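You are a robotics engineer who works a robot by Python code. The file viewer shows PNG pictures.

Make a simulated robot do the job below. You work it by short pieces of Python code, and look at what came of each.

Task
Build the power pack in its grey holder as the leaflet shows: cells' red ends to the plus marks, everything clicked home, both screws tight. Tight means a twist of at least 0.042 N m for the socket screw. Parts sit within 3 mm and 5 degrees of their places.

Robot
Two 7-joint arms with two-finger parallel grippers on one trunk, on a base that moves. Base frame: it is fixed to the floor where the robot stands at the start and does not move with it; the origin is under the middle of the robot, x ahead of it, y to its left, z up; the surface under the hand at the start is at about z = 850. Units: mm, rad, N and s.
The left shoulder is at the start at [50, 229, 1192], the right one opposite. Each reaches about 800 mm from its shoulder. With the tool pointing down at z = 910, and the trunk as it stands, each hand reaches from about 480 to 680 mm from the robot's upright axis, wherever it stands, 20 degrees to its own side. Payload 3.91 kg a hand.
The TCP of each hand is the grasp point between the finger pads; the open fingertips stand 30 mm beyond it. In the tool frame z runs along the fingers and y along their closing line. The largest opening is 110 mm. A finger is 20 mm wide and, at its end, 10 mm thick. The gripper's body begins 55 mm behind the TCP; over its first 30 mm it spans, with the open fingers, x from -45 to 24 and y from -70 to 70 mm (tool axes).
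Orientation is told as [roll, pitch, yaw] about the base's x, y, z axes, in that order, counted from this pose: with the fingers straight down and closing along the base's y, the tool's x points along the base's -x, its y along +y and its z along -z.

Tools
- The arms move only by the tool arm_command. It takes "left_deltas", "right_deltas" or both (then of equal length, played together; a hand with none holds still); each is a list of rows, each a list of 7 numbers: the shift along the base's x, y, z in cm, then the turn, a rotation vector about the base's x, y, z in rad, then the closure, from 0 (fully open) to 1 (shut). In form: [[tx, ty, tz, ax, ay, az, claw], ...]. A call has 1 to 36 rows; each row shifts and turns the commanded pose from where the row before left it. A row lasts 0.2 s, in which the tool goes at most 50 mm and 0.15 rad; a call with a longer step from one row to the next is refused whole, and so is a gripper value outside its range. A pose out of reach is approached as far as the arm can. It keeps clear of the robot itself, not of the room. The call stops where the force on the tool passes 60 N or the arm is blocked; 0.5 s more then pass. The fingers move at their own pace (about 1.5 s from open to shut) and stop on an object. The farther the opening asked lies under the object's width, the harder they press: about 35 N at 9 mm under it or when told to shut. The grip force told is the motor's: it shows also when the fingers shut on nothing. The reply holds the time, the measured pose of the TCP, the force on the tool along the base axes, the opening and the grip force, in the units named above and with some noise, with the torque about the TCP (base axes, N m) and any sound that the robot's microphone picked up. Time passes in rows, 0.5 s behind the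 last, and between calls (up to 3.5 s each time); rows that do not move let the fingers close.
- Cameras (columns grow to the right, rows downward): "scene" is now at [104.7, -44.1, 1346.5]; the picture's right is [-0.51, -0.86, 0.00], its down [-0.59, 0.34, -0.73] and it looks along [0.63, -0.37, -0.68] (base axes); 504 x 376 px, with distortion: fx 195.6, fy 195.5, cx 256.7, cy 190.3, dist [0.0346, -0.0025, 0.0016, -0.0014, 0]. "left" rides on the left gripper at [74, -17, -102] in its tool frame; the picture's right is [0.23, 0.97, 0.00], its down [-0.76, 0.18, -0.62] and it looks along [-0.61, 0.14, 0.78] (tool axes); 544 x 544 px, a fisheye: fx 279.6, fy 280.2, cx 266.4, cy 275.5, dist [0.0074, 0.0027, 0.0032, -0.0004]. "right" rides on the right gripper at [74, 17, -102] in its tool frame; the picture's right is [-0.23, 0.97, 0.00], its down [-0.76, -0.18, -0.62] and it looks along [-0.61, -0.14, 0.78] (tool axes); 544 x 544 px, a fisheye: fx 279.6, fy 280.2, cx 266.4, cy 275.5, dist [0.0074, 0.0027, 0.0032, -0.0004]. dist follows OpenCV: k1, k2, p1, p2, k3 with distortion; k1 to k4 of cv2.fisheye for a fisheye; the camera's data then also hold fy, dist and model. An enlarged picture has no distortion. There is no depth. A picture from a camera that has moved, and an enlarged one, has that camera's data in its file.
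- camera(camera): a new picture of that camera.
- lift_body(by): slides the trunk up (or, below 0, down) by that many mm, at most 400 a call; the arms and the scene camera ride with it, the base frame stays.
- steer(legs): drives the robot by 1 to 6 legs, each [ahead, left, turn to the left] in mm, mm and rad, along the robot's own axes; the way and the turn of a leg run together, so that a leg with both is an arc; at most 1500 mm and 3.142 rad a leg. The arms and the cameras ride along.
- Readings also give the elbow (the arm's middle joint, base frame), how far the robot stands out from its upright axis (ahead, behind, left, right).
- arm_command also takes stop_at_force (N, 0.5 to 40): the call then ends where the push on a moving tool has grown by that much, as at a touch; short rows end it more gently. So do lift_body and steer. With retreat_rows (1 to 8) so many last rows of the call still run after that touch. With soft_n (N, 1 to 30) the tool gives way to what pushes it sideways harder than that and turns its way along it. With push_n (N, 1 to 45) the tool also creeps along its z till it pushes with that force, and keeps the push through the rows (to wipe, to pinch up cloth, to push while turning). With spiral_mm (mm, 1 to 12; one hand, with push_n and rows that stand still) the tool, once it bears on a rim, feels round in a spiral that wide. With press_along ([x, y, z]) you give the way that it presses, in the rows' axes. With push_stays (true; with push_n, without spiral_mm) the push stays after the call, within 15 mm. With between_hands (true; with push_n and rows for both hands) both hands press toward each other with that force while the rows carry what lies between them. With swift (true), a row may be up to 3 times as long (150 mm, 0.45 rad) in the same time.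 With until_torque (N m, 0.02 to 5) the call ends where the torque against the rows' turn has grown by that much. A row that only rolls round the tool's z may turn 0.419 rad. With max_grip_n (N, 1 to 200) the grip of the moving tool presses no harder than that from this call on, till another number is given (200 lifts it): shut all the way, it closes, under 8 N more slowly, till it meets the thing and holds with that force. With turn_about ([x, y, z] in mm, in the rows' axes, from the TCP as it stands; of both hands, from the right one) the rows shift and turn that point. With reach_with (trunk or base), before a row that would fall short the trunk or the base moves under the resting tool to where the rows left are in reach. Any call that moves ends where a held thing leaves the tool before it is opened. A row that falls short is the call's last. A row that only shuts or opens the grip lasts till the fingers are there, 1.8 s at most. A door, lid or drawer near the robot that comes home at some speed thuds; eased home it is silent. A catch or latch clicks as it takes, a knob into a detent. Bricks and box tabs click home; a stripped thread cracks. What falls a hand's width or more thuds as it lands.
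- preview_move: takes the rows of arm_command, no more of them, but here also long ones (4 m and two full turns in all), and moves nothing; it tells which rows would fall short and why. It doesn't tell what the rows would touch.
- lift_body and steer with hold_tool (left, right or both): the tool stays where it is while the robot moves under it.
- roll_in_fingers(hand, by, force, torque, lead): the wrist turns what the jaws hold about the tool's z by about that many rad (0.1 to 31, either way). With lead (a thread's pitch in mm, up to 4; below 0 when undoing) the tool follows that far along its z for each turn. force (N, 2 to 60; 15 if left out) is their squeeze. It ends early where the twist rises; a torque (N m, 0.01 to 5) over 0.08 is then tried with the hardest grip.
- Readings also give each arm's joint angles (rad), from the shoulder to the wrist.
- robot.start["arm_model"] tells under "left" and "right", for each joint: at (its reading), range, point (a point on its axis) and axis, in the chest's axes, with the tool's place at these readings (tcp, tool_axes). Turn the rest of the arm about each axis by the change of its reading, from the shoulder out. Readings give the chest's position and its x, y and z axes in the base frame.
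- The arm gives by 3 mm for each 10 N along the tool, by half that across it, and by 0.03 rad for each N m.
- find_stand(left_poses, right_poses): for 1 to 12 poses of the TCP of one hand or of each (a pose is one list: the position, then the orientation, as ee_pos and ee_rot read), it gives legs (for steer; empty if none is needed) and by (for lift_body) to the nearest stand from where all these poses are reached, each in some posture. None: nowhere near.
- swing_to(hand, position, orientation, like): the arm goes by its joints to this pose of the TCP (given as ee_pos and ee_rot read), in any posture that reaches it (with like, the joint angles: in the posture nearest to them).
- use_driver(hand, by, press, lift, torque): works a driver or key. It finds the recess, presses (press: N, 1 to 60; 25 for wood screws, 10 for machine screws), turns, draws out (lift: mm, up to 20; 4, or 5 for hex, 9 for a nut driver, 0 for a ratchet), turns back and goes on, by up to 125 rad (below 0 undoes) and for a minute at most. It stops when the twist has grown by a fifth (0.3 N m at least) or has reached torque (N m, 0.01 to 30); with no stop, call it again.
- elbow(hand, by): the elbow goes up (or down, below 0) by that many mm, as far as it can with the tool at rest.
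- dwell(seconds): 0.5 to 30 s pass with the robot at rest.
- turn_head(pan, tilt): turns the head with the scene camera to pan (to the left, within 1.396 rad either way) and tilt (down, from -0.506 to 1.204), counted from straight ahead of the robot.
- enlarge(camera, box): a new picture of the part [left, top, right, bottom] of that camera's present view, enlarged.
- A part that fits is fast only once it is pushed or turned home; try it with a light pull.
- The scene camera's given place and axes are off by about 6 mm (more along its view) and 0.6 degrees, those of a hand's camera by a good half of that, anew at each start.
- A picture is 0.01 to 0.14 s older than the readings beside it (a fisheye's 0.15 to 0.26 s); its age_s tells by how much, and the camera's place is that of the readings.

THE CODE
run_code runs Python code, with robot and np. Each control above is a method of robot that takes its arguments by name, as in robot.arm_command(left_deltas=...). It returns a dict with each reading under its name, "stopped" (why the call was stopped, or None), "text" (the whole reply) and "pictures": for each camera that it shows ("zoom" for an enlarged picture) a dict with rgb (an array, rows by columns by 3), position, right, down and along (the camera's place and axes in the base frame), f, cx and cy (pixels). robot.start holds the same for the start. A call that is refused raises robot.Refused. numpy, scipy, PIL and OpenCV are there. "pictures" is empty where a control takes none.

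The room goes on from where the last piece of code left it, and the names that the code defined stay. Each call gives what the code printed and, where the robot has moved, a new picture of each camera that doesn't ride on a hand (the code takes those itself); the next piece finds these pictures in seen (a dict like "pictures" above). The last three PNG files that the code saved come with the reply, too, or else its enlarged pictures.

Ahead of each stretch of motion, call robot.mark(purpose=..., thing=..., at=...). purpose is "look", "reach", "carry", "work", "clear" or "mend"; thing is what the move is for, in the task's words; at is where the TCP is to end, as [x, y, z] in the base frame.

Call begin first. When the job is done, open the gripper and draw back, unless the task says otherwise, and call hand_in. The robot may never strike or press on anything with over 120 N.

Request:
begin()

```text
The code runs in /workdir/runs/start0.
time_s: 0.0
left_ee_pos: [412.0, -60.7, 1127.4]
left_ee_rot: [0.0, 0.0, 0.0]
left_ft_force: [-0.7, -1.2, 0.4]
left_wrist_torque: [0.04, 0.02, -0.01]
left_grip_width: 110.0
left_grasp_force: 0.0
left_joint angles: [1.738, 0.052, -1.37, 1.464, 1.719, -1.794, 1.445]
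left_elbow: [353.2, 225.2, 1247.6]
right_ee_pos: [164.2, -570.9, 1093.0]
right_ee_rot: [-0.001, 0.0, 0.0]
right_ft_force: [0.7, -0.3, -0.3]
right_wrist_torque: [-0.03, -0.02, -0.01]
right_grip_width: 110.1
right_grasp_force: 0.0
right_joint angles: [1.543, 0.321, 1.255, 1.965, 1.468, 1.88, 0.845]
right_elbow: [339.7, -344.9, 1192.3]
trunk travel left (down, up): [-412.0, 91.0]
robot x, y, heading: [0.5, 0.7, 0.001]
stands out: [457.0, 295.0, 295.0, 641.0]
chest position: [0.2, -0.8, 1191.3]
chest axes: [[1.0, 0.0, 0.0], [0.0, 1.0, 0.0], [0.0, 0.0, 1.0]]
head pan, tilt: [-0.531, 0.747]
at 0 s; pictures: scene
```

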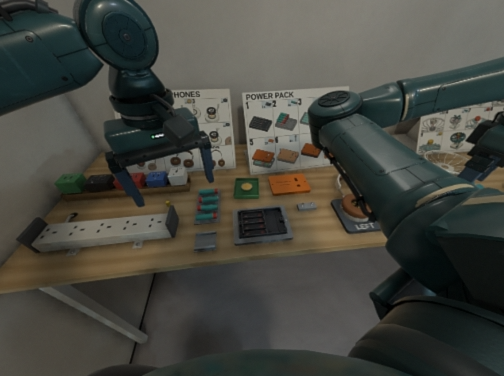

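```python
from PIL import Image
import cv2
def save(p,name): Image.fromarray(p['rgb']).save(name)
print(robot.start.keys())
print({k:v for k,v in robot.start['pictures']['scene'].items() if k!='rgb'})
r=robot.enlarge(camera='scene',box=[235,82,355,178]); save(r['pictures']['zoom'],'a.png'); print(r['text'])
r=robot.enlarge(camera='scene',box=[180,165,330,260]); save(r['pictures']['zoom'],'b.png')
print({k:v for k,v in r['pictures']['zoom'].items() if k!='rgb'}, r['pictures']['zoom']['rgb'].shape)
print(robot.start['arm_model'])
```

```text
dict_keys(['stopped', 'text', 'time_s', 'left_ee_pos', 'left_ee_rot', 'left_ft_force', 'left_wrist_torque', 'left_grip_width', 'left_grasp_force', 'left_joint angles', 'left_elbow', 'right_ee_pos', 'right_ee_rot', 'right_ft_force', 'right_wrist_torque', 'right_grip_width', 'right_grasp_force', 'right_joint angles', 'right_elbow', 'trunk travel left (down, up)', 'robot x, y, heading', 'stands out', 'chest position', 'chest axes', 'head pan, tilt', 'pictures', 'arm_model'])
{'position': array([ 104.7,  -44.1, 1346.5]), 'right': array([-0.5054, -0.8629,  0.    ]), 'down': array([-0.586 ,  0.3432, -0.7341]), 'along': array([ 0.6334, -0.371 , -0.6791]), 'f': 195.6, 'cx': 256.7, 'cy': 190.3, 'fy': 195.5, 'dist': array([ 0.0346, -0.0025,  0.0016, -0.0014,  0.    ]), 'model': 'radial', 'age_s': 0.029}
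3.96 times; it has an f, cx and cy of its own
{'position': array([ 104.7,  -44.1, 1346.5]), 'right': array([-0.5054, -0.8629,  0.    ]), 'down': array([-0.586 ,  0.3432, -0.7341]), 'along': array([ 0.6334, -0.371 , -0.6791]), 'f': 660.6, 'cx': 257.1, 'cy': 113.9, 'age_s': 0.029} (376, 504, 3)
{'left': {'at': [1.73817, 0.05253, -1.37078, 1.46381, 1.7188, -1.79402, 1.44531], 'range': [[-1.15192, 2.96706], [-0.40143, 2.56563], [-2.56563, 2.56563], [0.03491, 2.51327], [-2.86234, 2.86234], [-2.00713, 2.00713], [-3.00197, 3.00197]], 'point': [[50.0, 164.6, 0.0], [50.0, 229.0, 0.0], [141.6, 233.9, 15.5], [355.6, 225.7, 55.6], [386.9, 136.0, 79.7], [412.0, -61.4, 124.8], [412.0, -61.4, 69.8]], 'axis': [[0.0, -1.0, 0.0], [-0.1665, 0.0, 0.986], [-0.9847, -0.0525, -0.1663], [0.1735, -0.1984, -0.9646], [-0.1228, 0.9675, -0.2211], [-0.9921, -0.1258, 0.0004], [0.0004, -0.0002, 1.0]], 'slides': [False, False, False, False, False, False, False], 'tcp': [411.9, -61.4, -65.2], 'tool_axes': [[-1.0, -0.0006, 0.0004], [-0.0006, 1.0, 0.0002], [-0.0004, 0.0002, -1.0]]}, 'right': {'at': [1.5427, 0.32062, 1.25576, 1.96524, 1.46817, 1.87972, 0.84404], 'range': [[-1.15192, 2.96706], [-0.40143, 2.56563], [-2.56563, 2.56563], [0.03491, 2.51327], [-2.86234, 2.86234], [-2.00713, 2.00713], [-3.00197, 3.00197]], 'point': [[50.0, -164.6, 0.0], [50.0, -229.0, 0.0], [138.2, -258.3, -2.5], [338.3, -344.7, -1.9], [292.8, -425.8, 29.2], [163.6, -571.1, 91.3], [163.7, -571.1, 36.3]], 'axis': [[0.0, -1.0, 0.0], [-0.0281, 0.0, -0.9996], [0.9487, -0.3151, -0.0266], [-0.1243, -0.2941, -0.9476], [-0.633, -0.7119, 0.304], [0.7473, -0.6645, 0.0], [0.0, 0.0, -1.0]], 'slides': [False, False, False, False, False, False, False], 'tcp': [163.7, -571.1, -98.7], 'tool_axes': [[-1.0, 0.0, 0.0], [0.0, 1.0, 0.0], [0.0, 0.0, -1.0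]]}}
at 0 s; pictures: a.png, b.png
```

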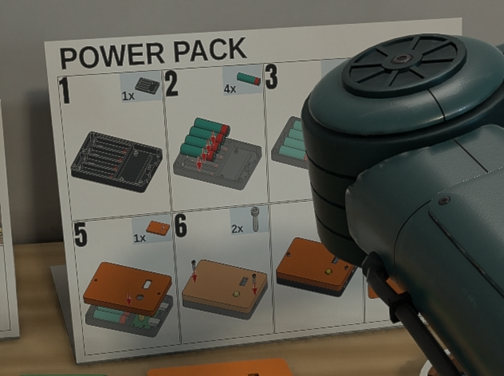

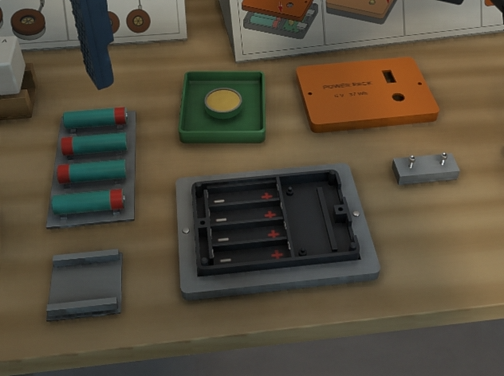

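```python
for c in ['left','right']:
    r=robot.camera(camera=c); p=r['pictures'][c]; Image.fromarray(p['rgb']).resize((1088,1088),Image.LANCZOS).save(c+'.png')
    print({k:v for k,v in p.items() if k!='rgb'})
r=robot.camera(camera='scene'); Image.fromarray(r['pictures']['scene']['rgb']).resize((1512,1128),Image.LANCZOS).save('scene.png')
```

```text
{'position': array([ 338.6,  -78.6, 1227.6]), 'right': array([-2.284e-01,  9.736e-01,  6.000e-04]), 'down': array([0.762 , 0.1785, 0.6224]), 'along': array([ 0.6059,  0.1426, -0.7827]), 'f': 279.6, 'cx': 266.4, 'cy': 275.5, 'fy': 280.2, 'dist': array([ 0.0074,  0.0027,  0.0032, -0.0004]), 'model': 'fisheye', 'age_s': 0.186}
{'position': array([  88.8, -553.8, 1196.2]), 'right': array([2.270e-01, 9.738e-01, 3.000e-04]), 'down': array([ 0.7615, -0.1777,  0.6233]), 'along': array([ 0.6071, -0.1413, -0.7819]), 'f': 279.6, 'cx': 266.4, 'cy': 275.5, 'fy': 280.2, 'dist': array([ 0.0074,  0.0027,  0.0032, -0.0004]), 'model': 'fisheye', 'age_s': 0.184}
at 0 s; pictures: left.png, right.png, scene.png
```

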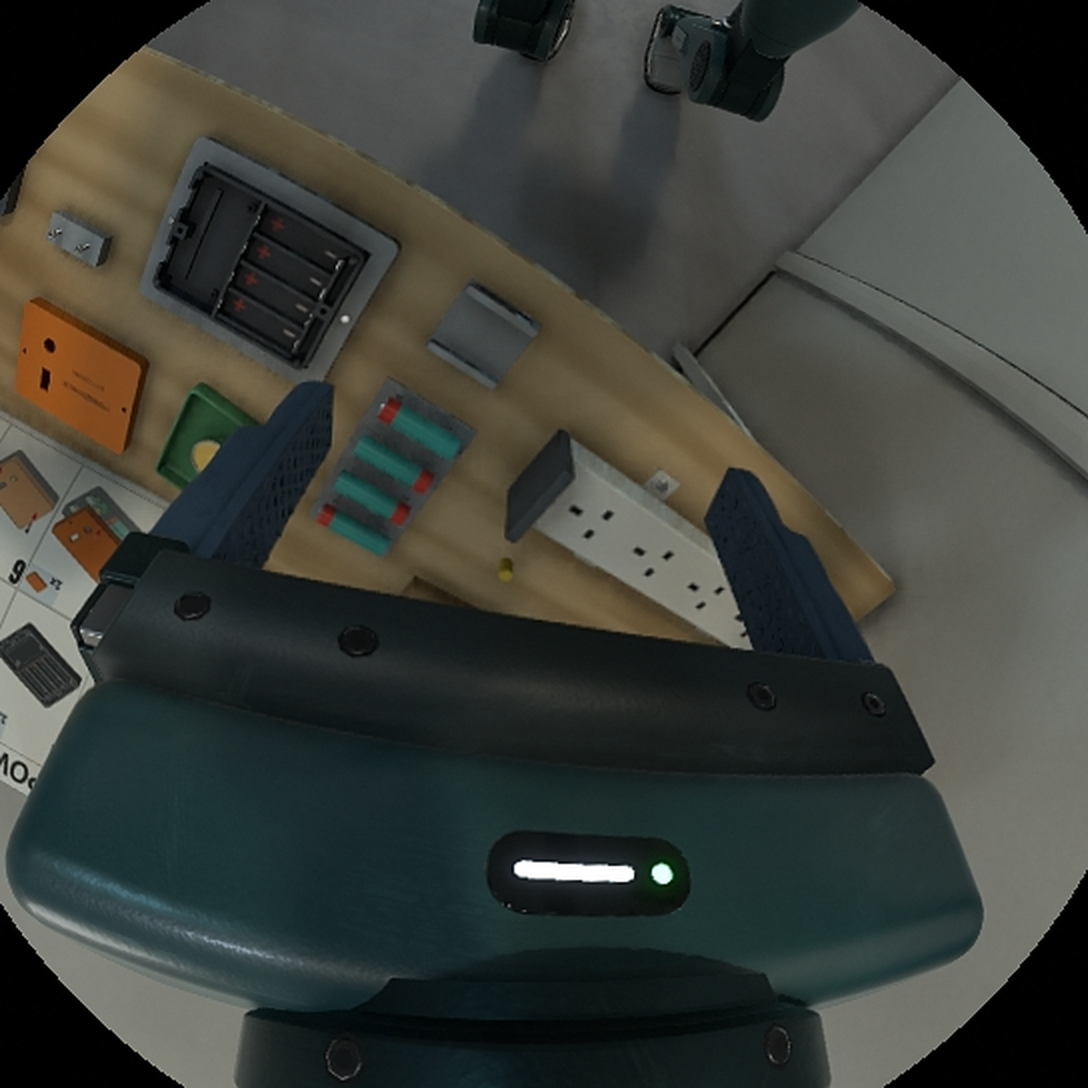

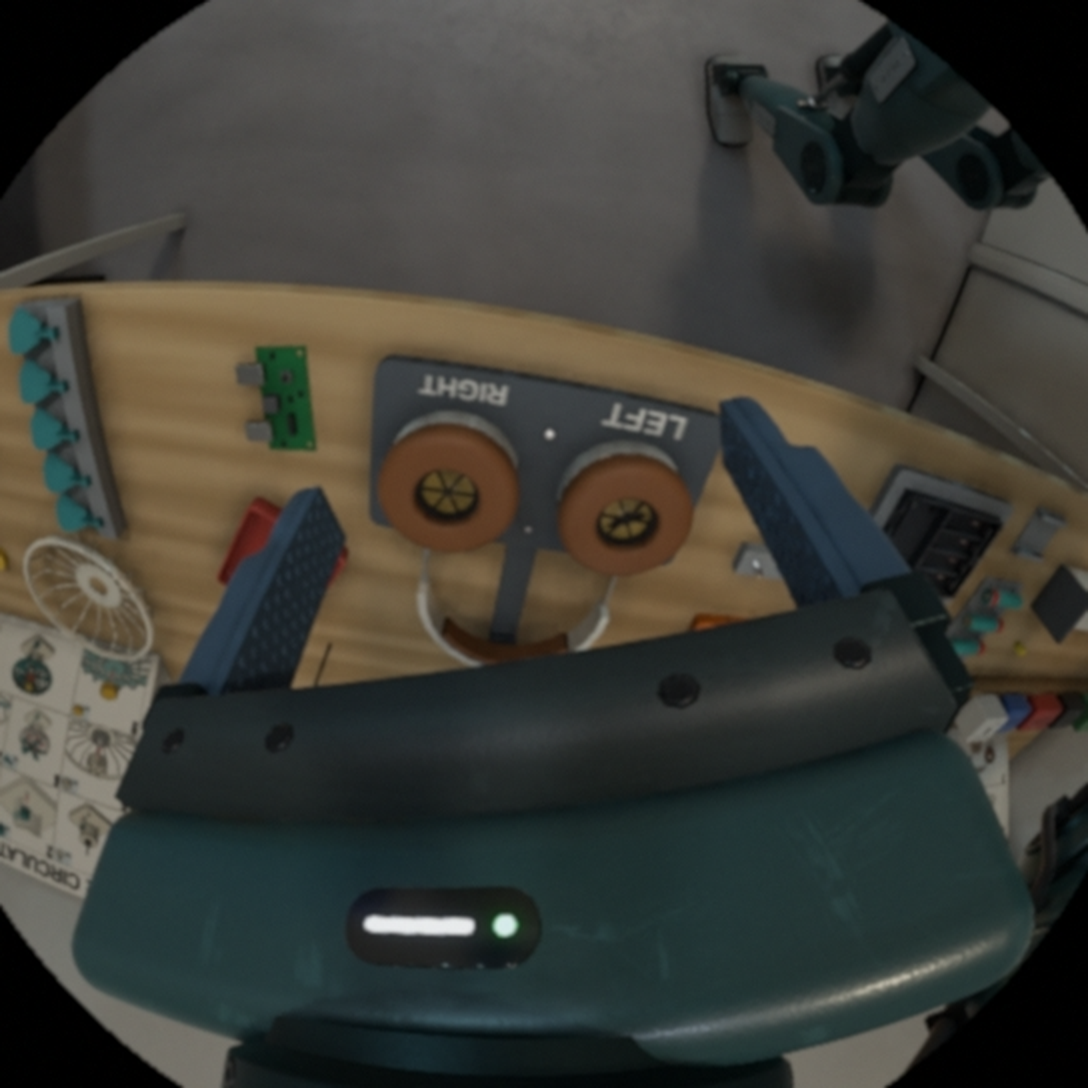

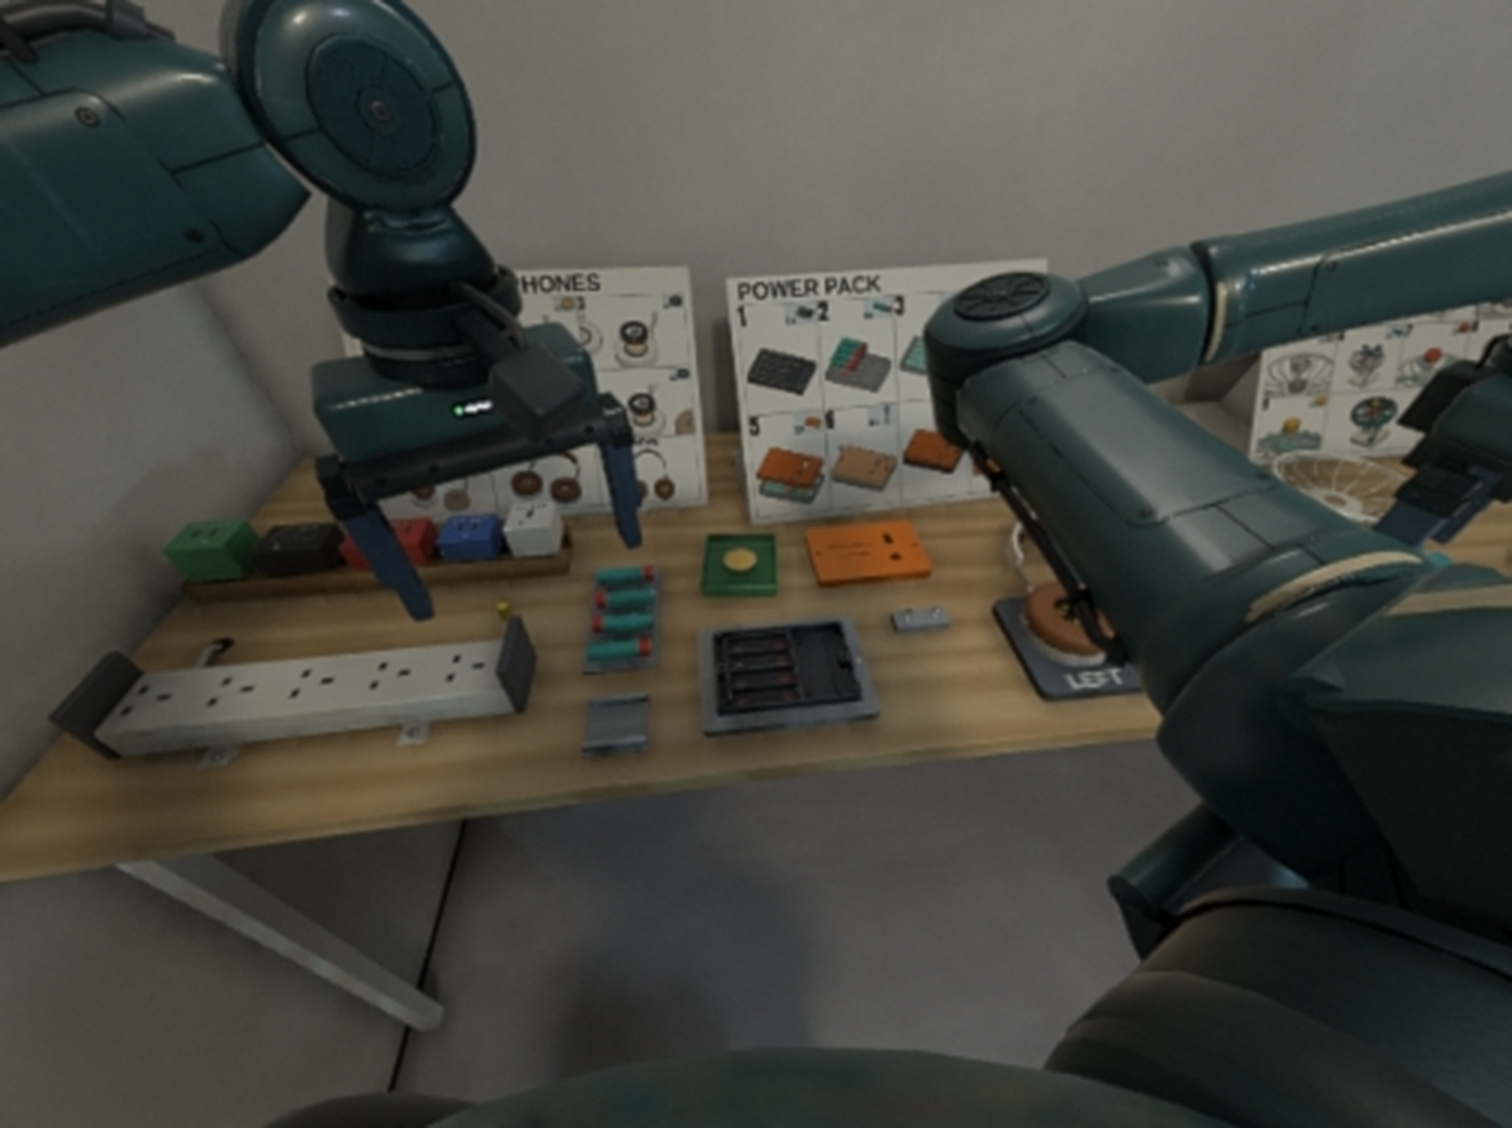

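```python
def zoom(cam,box,name=None,scale=2):
    r=robot.enlarge(camera=cam,box=[int(round(b)) for b in box]); p=r['pictures']['zoom']
    if name:
        im=Image.fromarray(p['rgb']); im.resize((im.width*scale,im.height*scale),Image.LANCZOS).save(name)
    return p
z1=zoom('scene',[240,92,320,152],'a.png')
z2=zoom('scene',[245,120,335,180],'b.png')
z3=zoom('right',[90,150,200,360],'c.png')
```

```text
at 0 s; pictures: a.png, b.png, c.png
```

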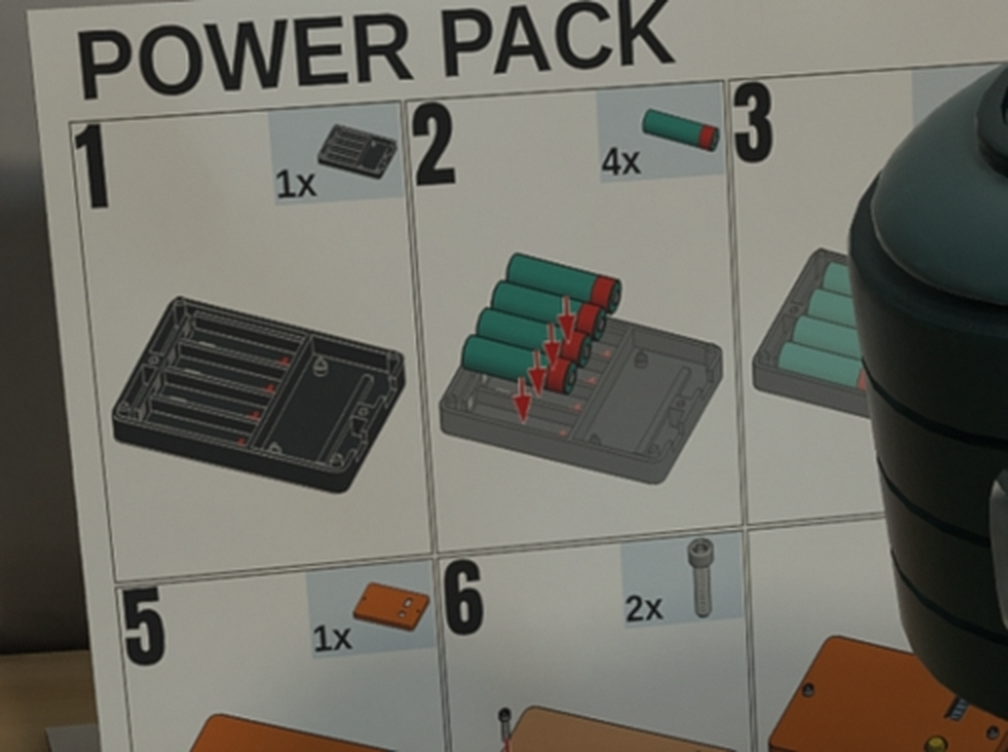

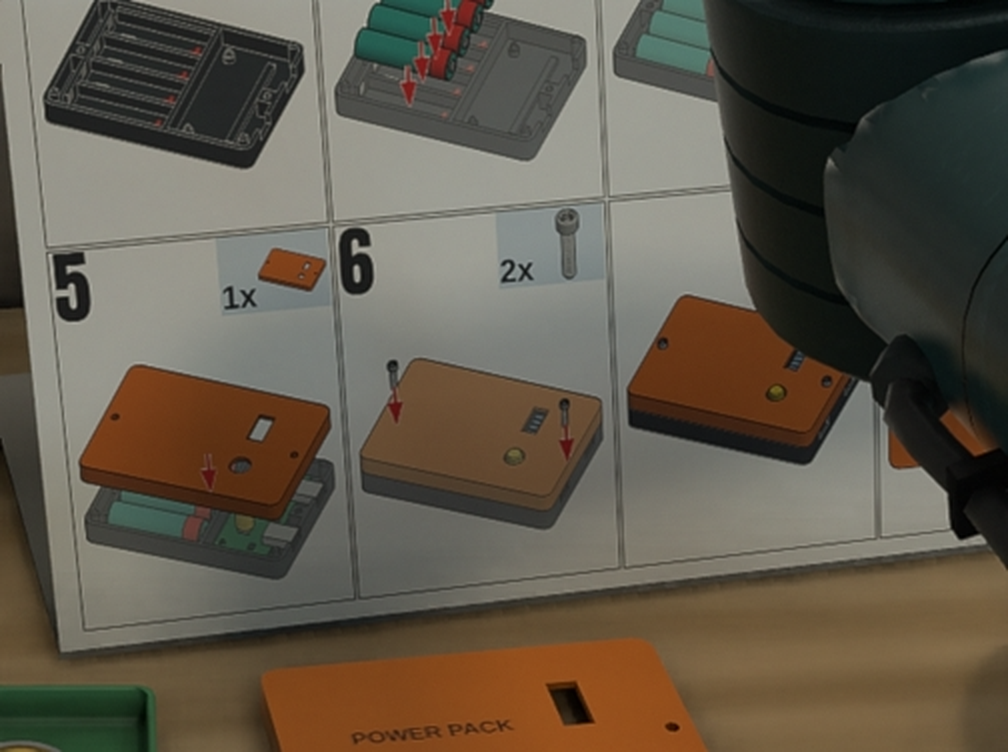

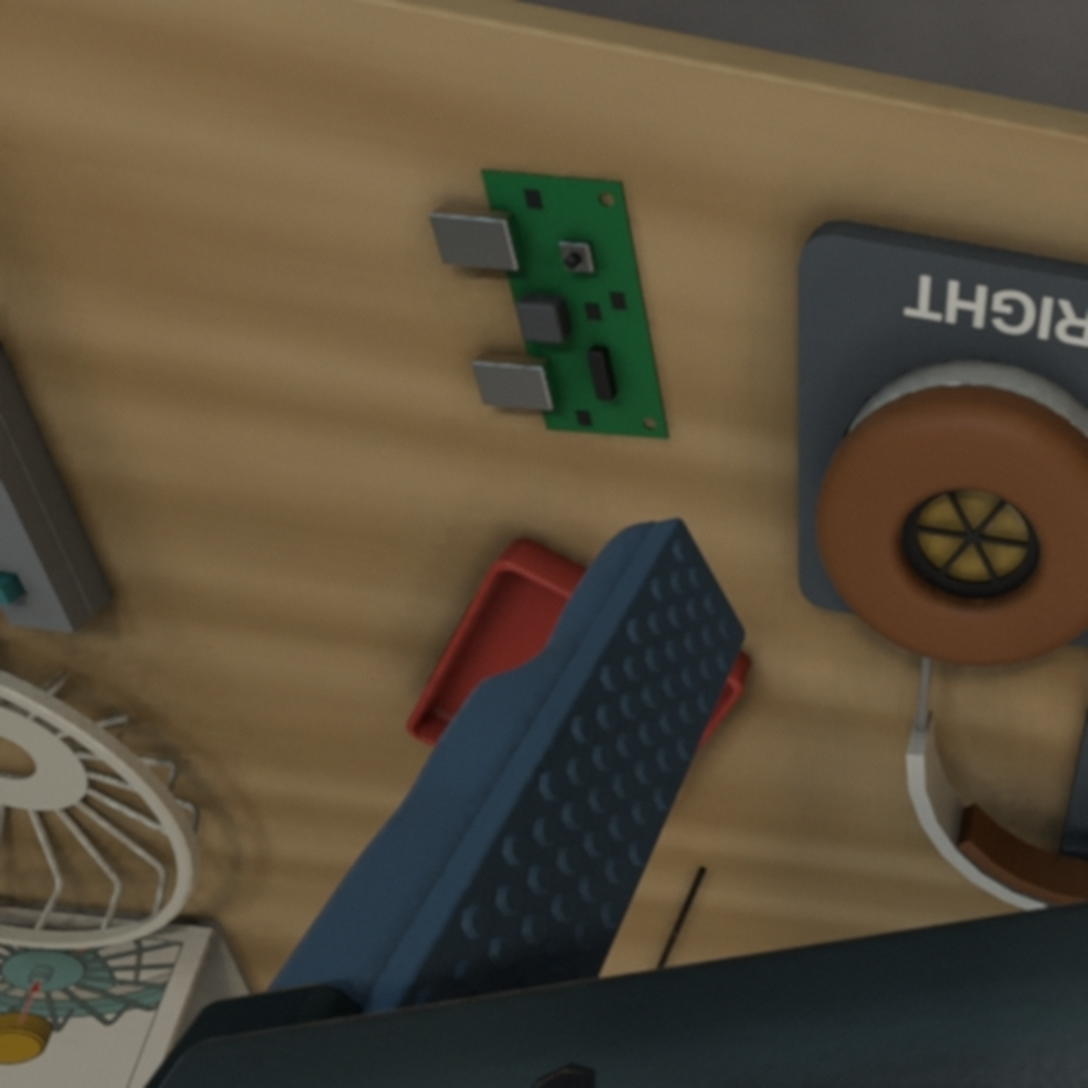

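```python
from scipy.spatial.transform import Rotation as Rot
def ray(p,u,v):
    fy=p.get('fy',p['f'])
    if 'dist' in p:
        K=np.array([[p['f'],0,p['cx']],[0,fy,p['cy']],[0,0,1.]])
        pt=np.array([[[u,v]]],float)
        if p['model']=='fisheye': x,y=cv2.fisheye.undistortPoints(pt,K,np.array(p['dist'],float))[0,0]
        else: x,y=cv2.undistortPoints(pt,K,np.array(p['dist'],float))[0,0]
    else: x,y=(u-p['cx'])/p['f'],(v-p['cy'])/fy
    d=np.array(p['along'])+x*np.array(p['right'])+y*np.array(p['down'])
    return d/np.linalg.norm(d)
def hit(p,u,v,z,s=1):
    if s!=1: u=(u+.5)/s-.5; v=(v+.5)/s-.5
    d=ray(p,u,v); o=np.array(p['position']); return o+d*(z-o[2])/d[2]
def proj(p,P):
    P=np.atleast_2d(np.array(P,float))-np.array(p['position'])
    X=np.stack([P@p['right'],P@p['down'],P@p['along']],1); fy=p.get('fy',p['f'])
    K=np.array([[p['f'],0,p['cx']],[0,fy,p['cy']],[0,0,1.]])
    if 'dist' in p:
        if p['model']=='fisheye': return cv2.fisheye.projectPoints(X[None],np.zeros(3),np.zeros(3),K,np.array(p['dist'],float))[0][0]
        return cv2.projectPoints(X,np.zeros(3),np.zeros(3),K,np.array(p['dist'],float))[0][:,0]
    return np.stack([p['f']*X[:,0]/X[:,2]+p['cx'],fy*X[:,1]/X[:,2]+p['cy']],1)
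def tri(obs):
    A=np.zeros((3,3));b=np.zeros(3);L=[]
    for p,u,v in obs:
        d=ray(p,u,v);o=np.array(p['position']);M=np.eye(3)-np.outer(d,d);A+=M;b+=M@o;L.append((M,o))
    X=np.linalg.solve(A,b); return X,[round(float(np.linalg.norm(M@(X-o))),2) for M,o in L]
np.set_printoptions(precision=2,suppress=True)
S0=robot.camera(camera='scene')['pictures']['scene'];L0=robot.camera(camera='left')['pictures']['left'];R0=robot.camera(camera='right')['pictures']['right']
for n,(u,v) in dict(e1=(10,862),e2=(1140,722),h1=(702,733),h2=(878,715),yel=(503,616),hp=(1040,697),back=(715,433)).items(): print(n,hit(S0,u,v,850,3))
for n,(u,v) in dict(b1=(482,170),b2=(622,181),b3=(668,437),b4=(547,429),rod=(702,869),rod2=(662,966),e1=(420,0),e2=(1087,137)).items(): print(n,hit(z3,u,v,851,2))
zL1=zoom('left',[60,60,210,210],'a.png')
zL2=zoom('left',[145,135,295,295],'b.png')
zL3=zoom('left',[0,90,140,250],'c.png')
```

```text
e1 [581.26 367.24 850.  ]
e2 [ 203.73 -515.46  850.  ]
h1 [ 405.16 -143.48  850.  ]
h2 [ 335.83 -301.4   850.  ]
yel [658.8  -13.59 850.  ]
hp [ 271.17 -455.46  850.  ]
back [ 910.33 -407.43  850.  ]
b1 [ 142.09 -759.45  851.  ]
b2 [ 153.71 -722.73  851.  ]
b3 [ 230.01 -748.27  851.  ]
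b4 [ 218.52 -784.91  851.  ]
rod [ 423.88 -833.03  851.  ]
rod2 [ 481.85 -882.37  851.  ]
e1 [ 100.82 -750.94  851.  ]
e2 [ 172.16 -592.02  851.  ]
at 0 s; pictures: a.png, b.png, c.png
```

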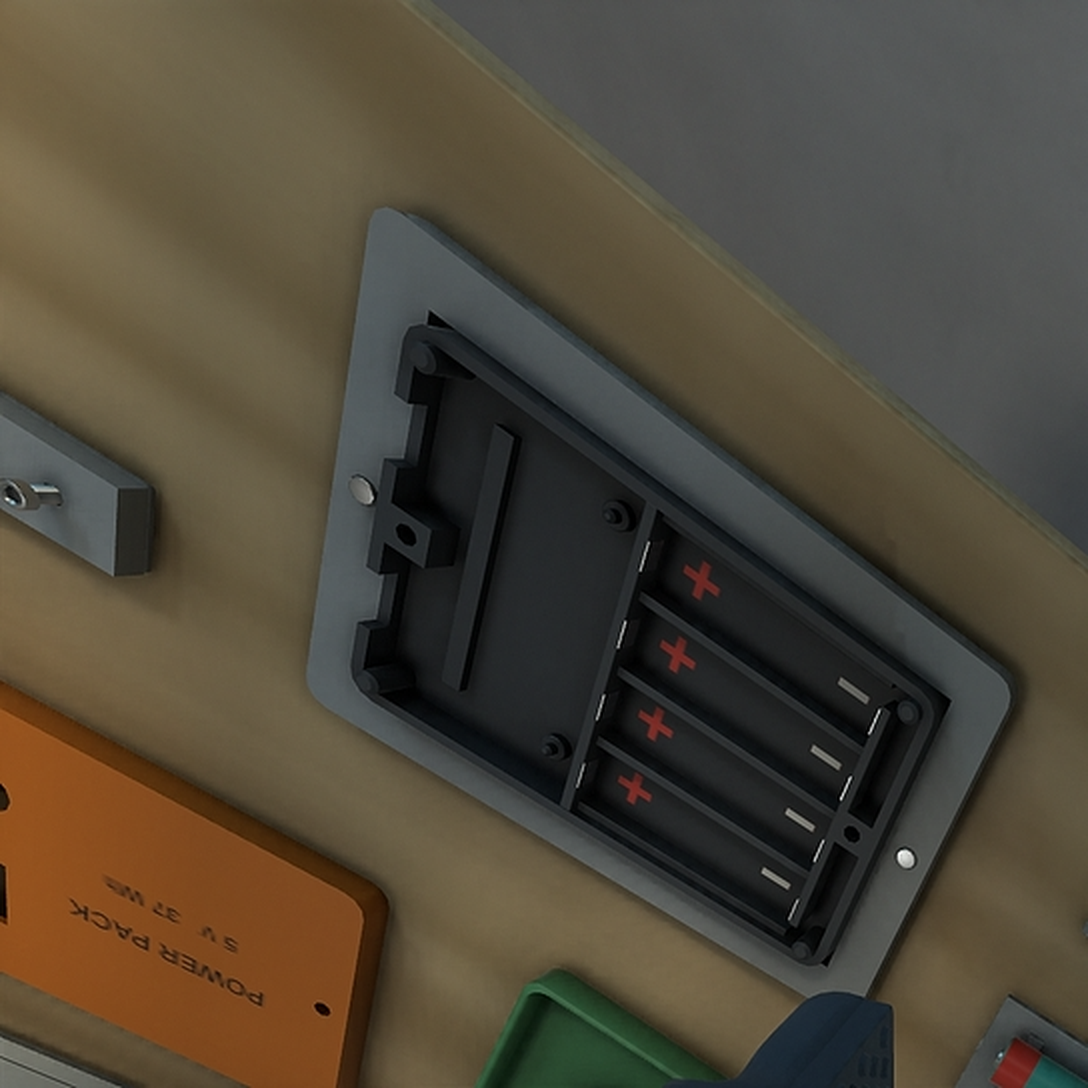

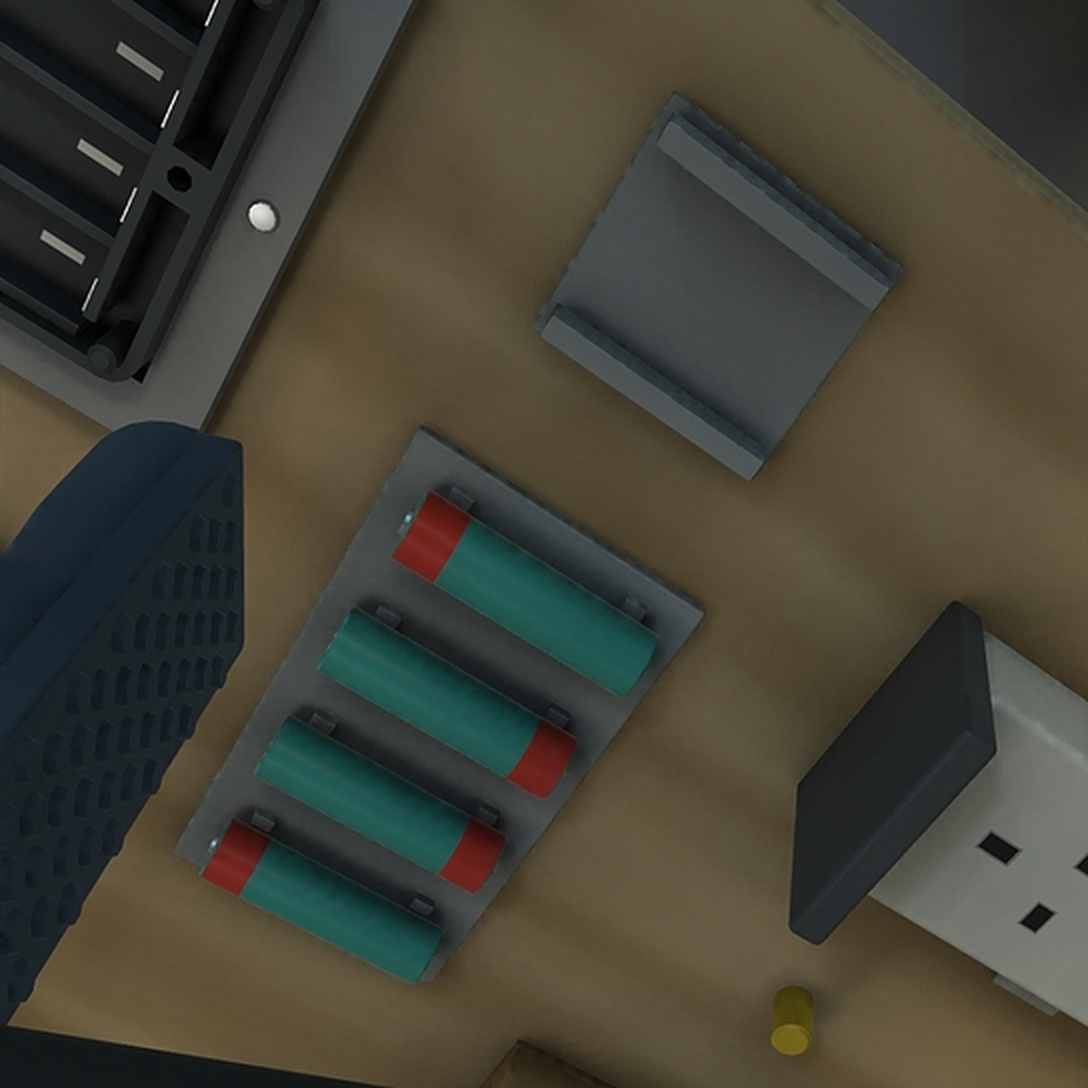

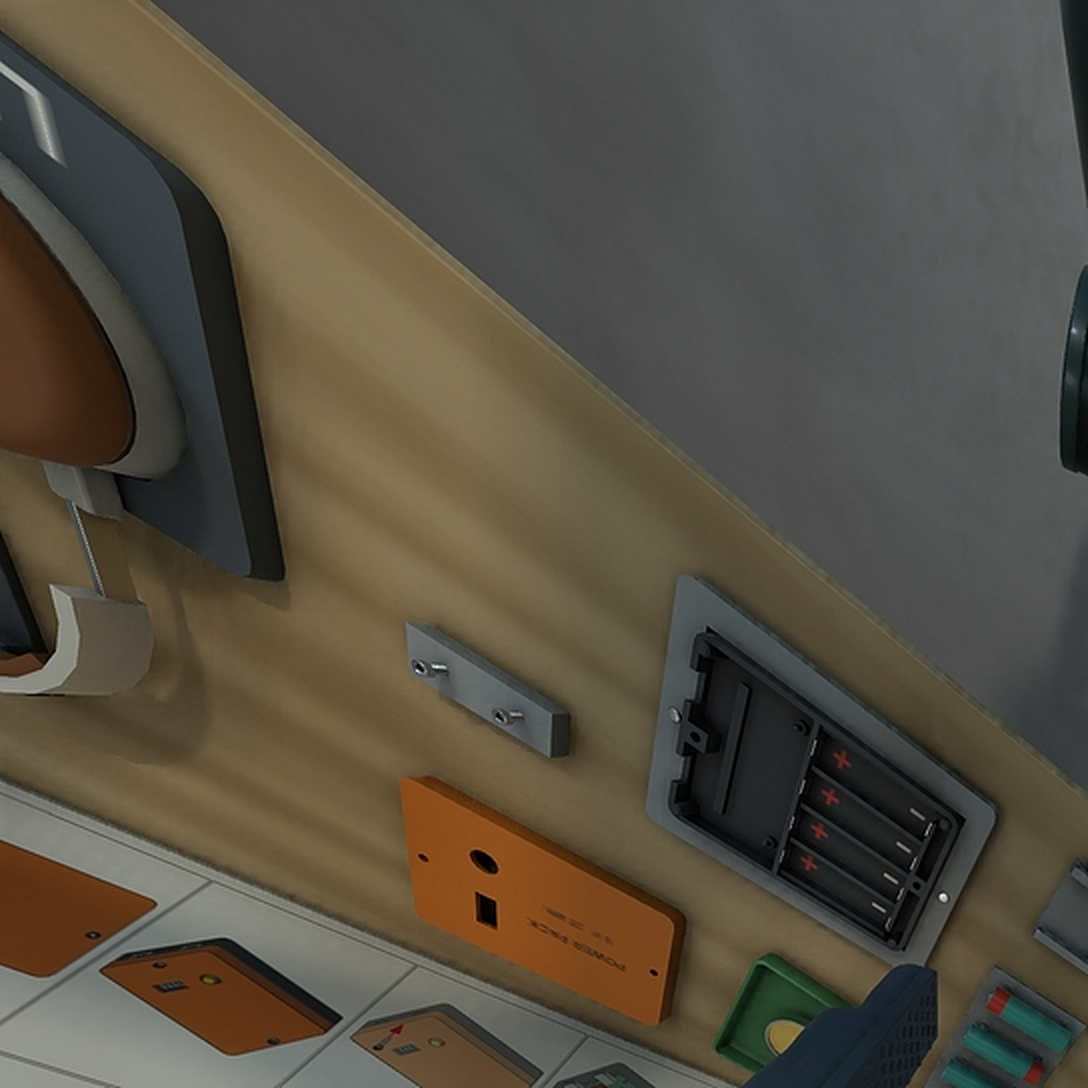

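```python
robot.mark(purpose='look',thing='screw driver or key',at=list(robot.start['right_ee_pos']))
r=robot.turn_head(pan=-1.2,tilt=0.6); print(r['text'])
S1=robot.camera(camera='scene')['pictures']['scene']; Image.fromarray(S1['rgb']).resize((1512,1128),Image.LANCZOS).save('scene.png')
```

```text
time_s: 1.4
left_ee_pos: [412.0, -60.7, 1127.4]
left_ee_rot: [0.0, 0.0, 0.0]
left_ft_force: [-0.2, 0.2, 0.2]
left_wrist_torque: [0.01, 0.0, -0.03]
left_grip_width: 110.0
left_grasp_force: 0.0
left_joint angles: [1.738, 0.052, -1.37, 1.464, 1.719, -1.794, 1.445]
left_elbow: [353.2, 225.2, 1247.6]
right_ee_pos: [164.1, -570.9, 1093.0]
right_ee_rot: [-0.001, 0.0, 0.0]
right_ft_force: [0.2, -0.5, -0.1]
right_wrist_torque: [0.01, -0.03, -0.04]
right_grip_width: 110.1
right_grasp_force: 0.1
right_joint angles: [1.543, 0.321, 1.255, 1.965, 1.468, 1.88, 0.845]
right_elbow: [339.7, -344.9, 1192.3]
trunk travel left (down, up): [-412.0, 91.0]
robot x, y, heading: [0.5, 0.7, 0.001]
stands out: [457.0, 295.0, 295.0, 641.0]
chest position: [0.2, -0.8, 1191.3]
chest axes: [[1.0, 0.0, 0.0], [0.0, 1.0, 0.0], [0.0, 0.0, 1.0]]
head pan, tilt: [-1.199, 0.602]
at 1 s; pictures: scene, scene.png
```

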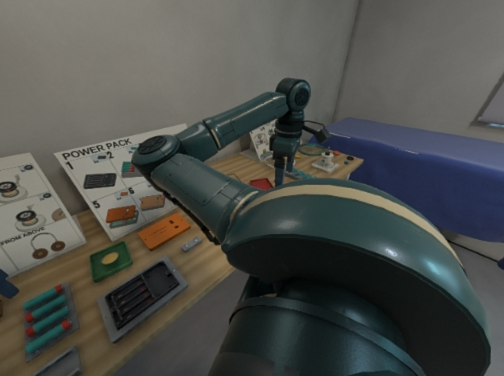

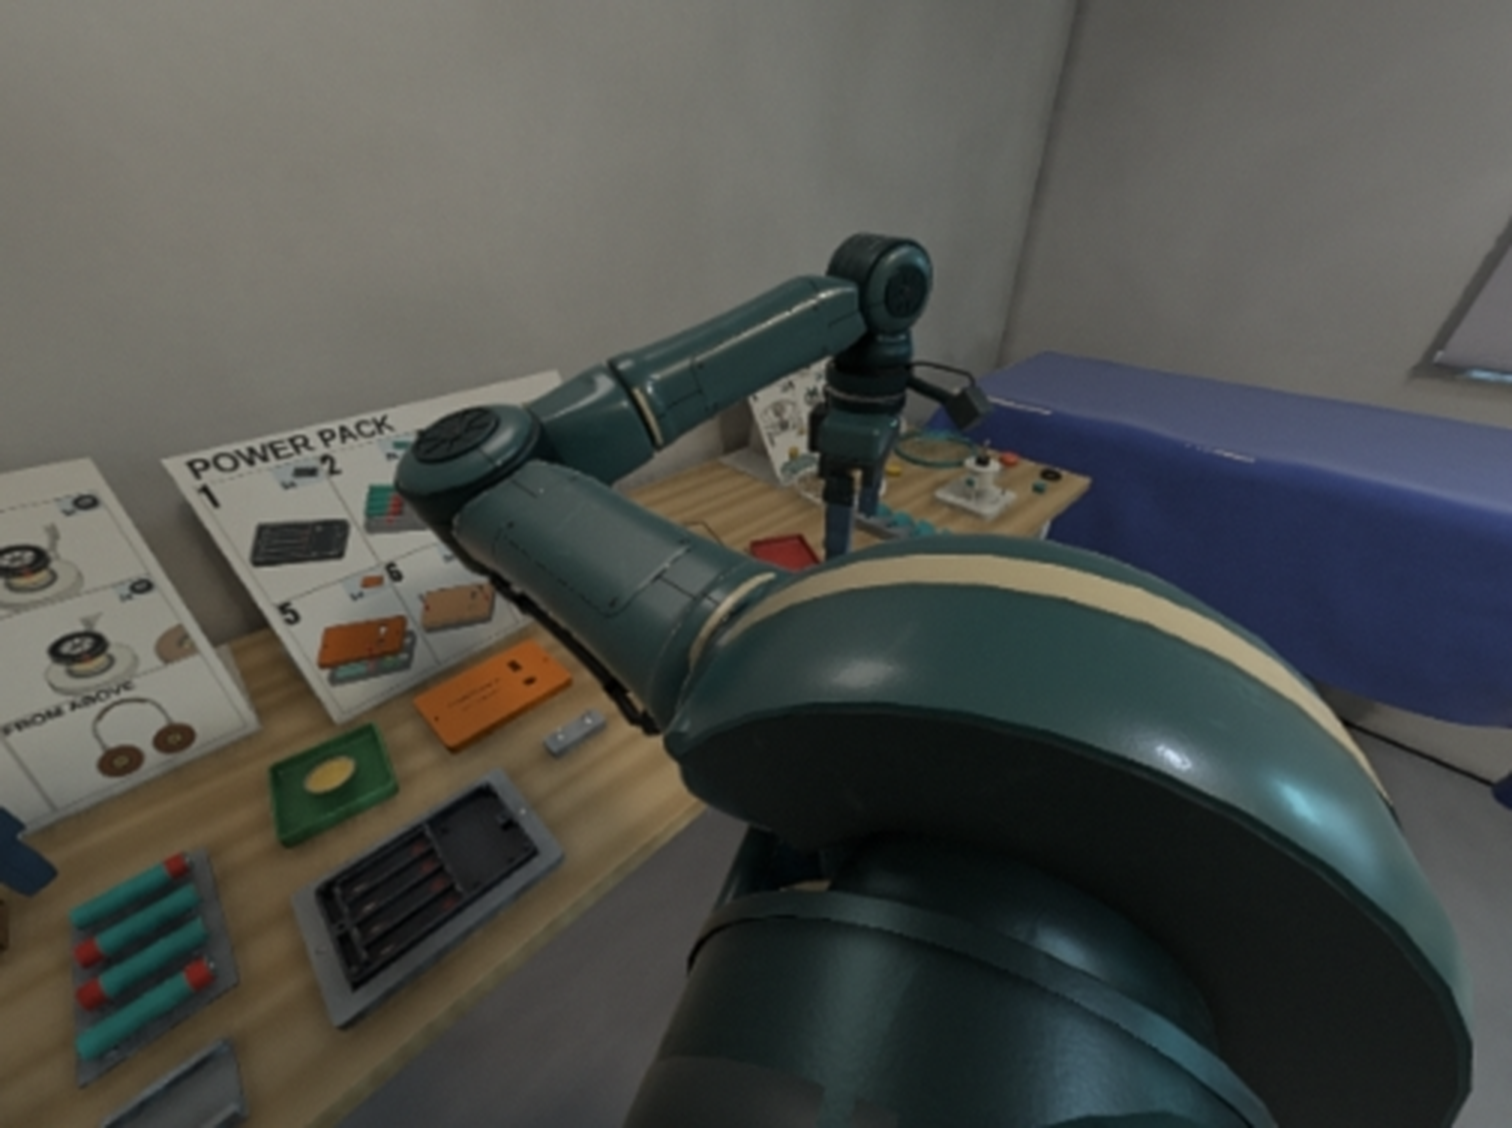

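```python
zk=zoom('scene',[200,145,284,208],'a.png')
zf=zoom('scene',[265,115,375,200],'b.png')
zr=zoom('right',[120,290,210,380],'c.png')
```

```text
at 1 s; pictures: a.png, b.png, c.png
```

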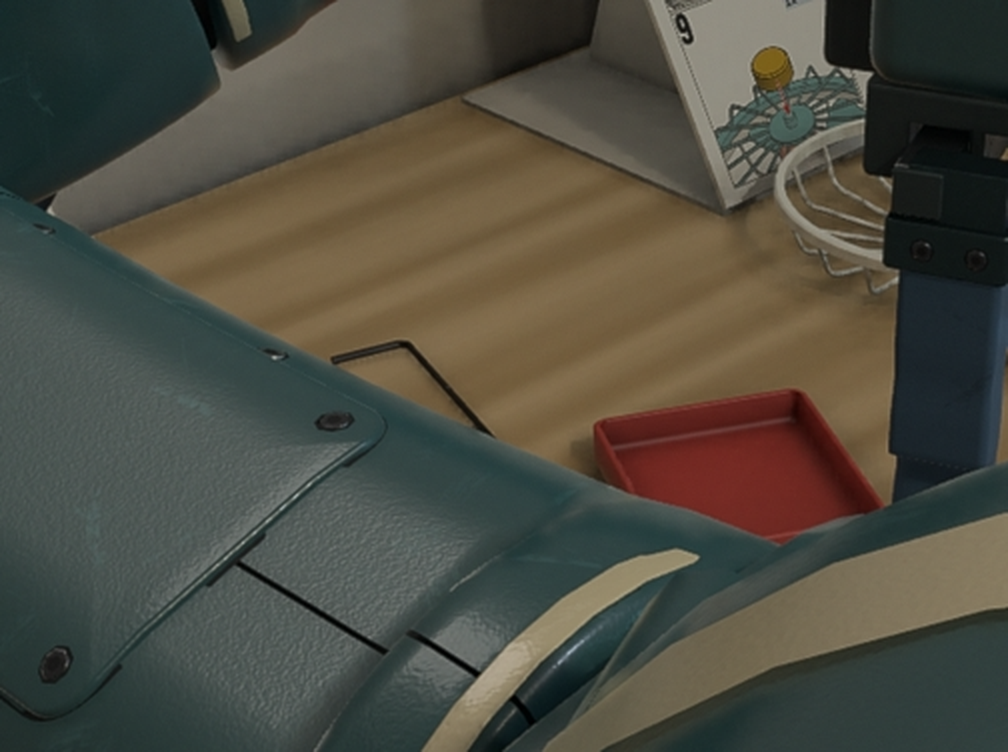

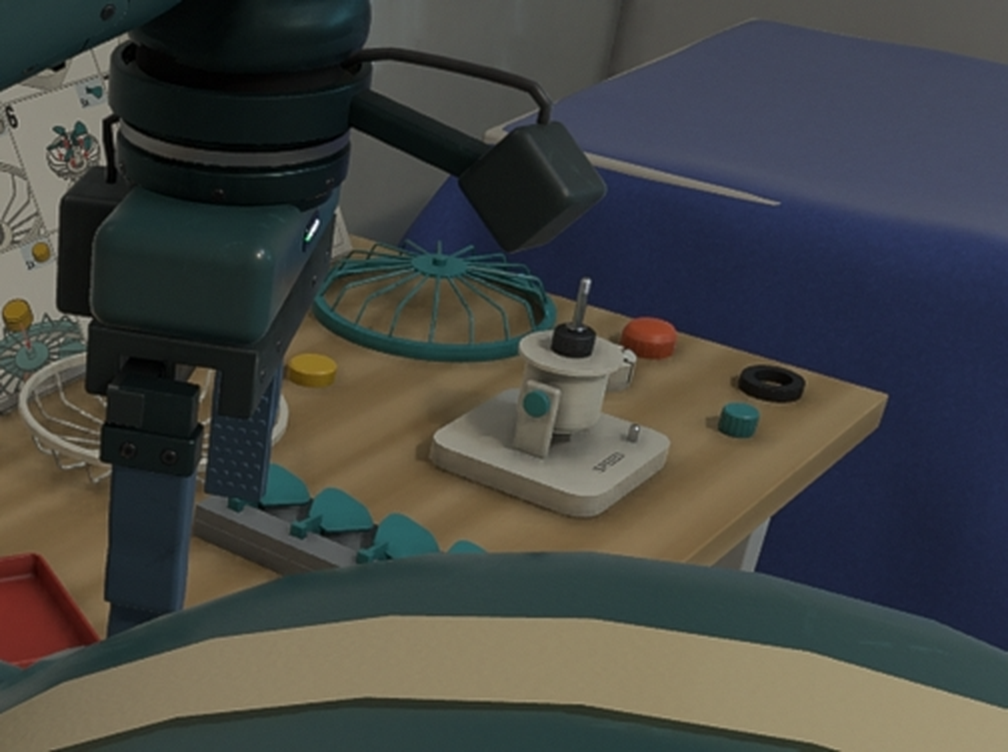

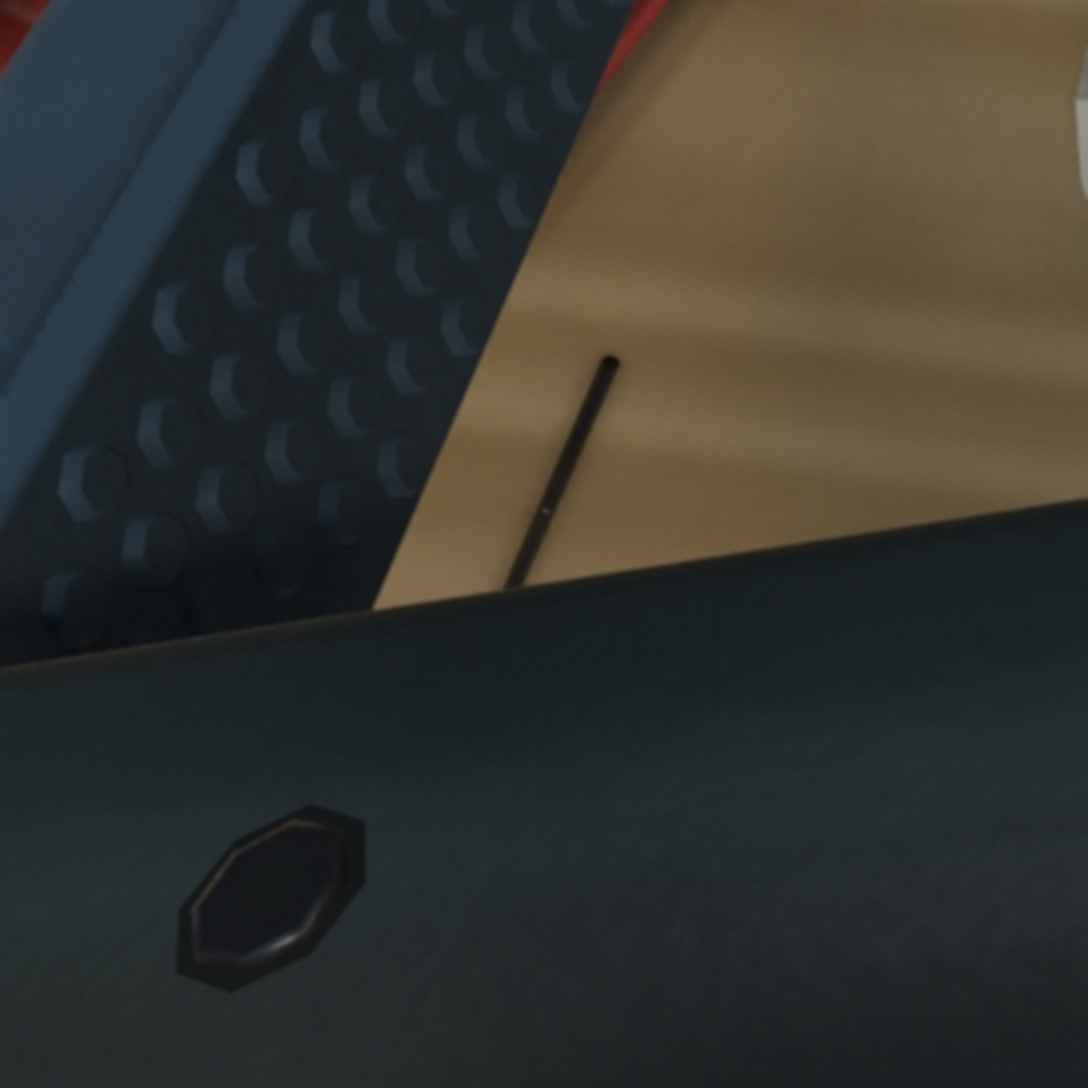

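```python
zS=zoom('scene',[95,255,195,340],'a.png',3)
zA=zoom('left',[70,70,150,165],'b.png',2)
zB=zoom('left',[110,100,200,190],'c.png',2)
print(zS['f'],zA['f'],zB['f'],zA['along'],zB['along'])
```

```text
885.0 790.4 1087.2 [ 0.61  0.14 -0.78] [ 0.61  0.14 -0.78]
at 1 s; pictures: a.png, b.png, c.png
```

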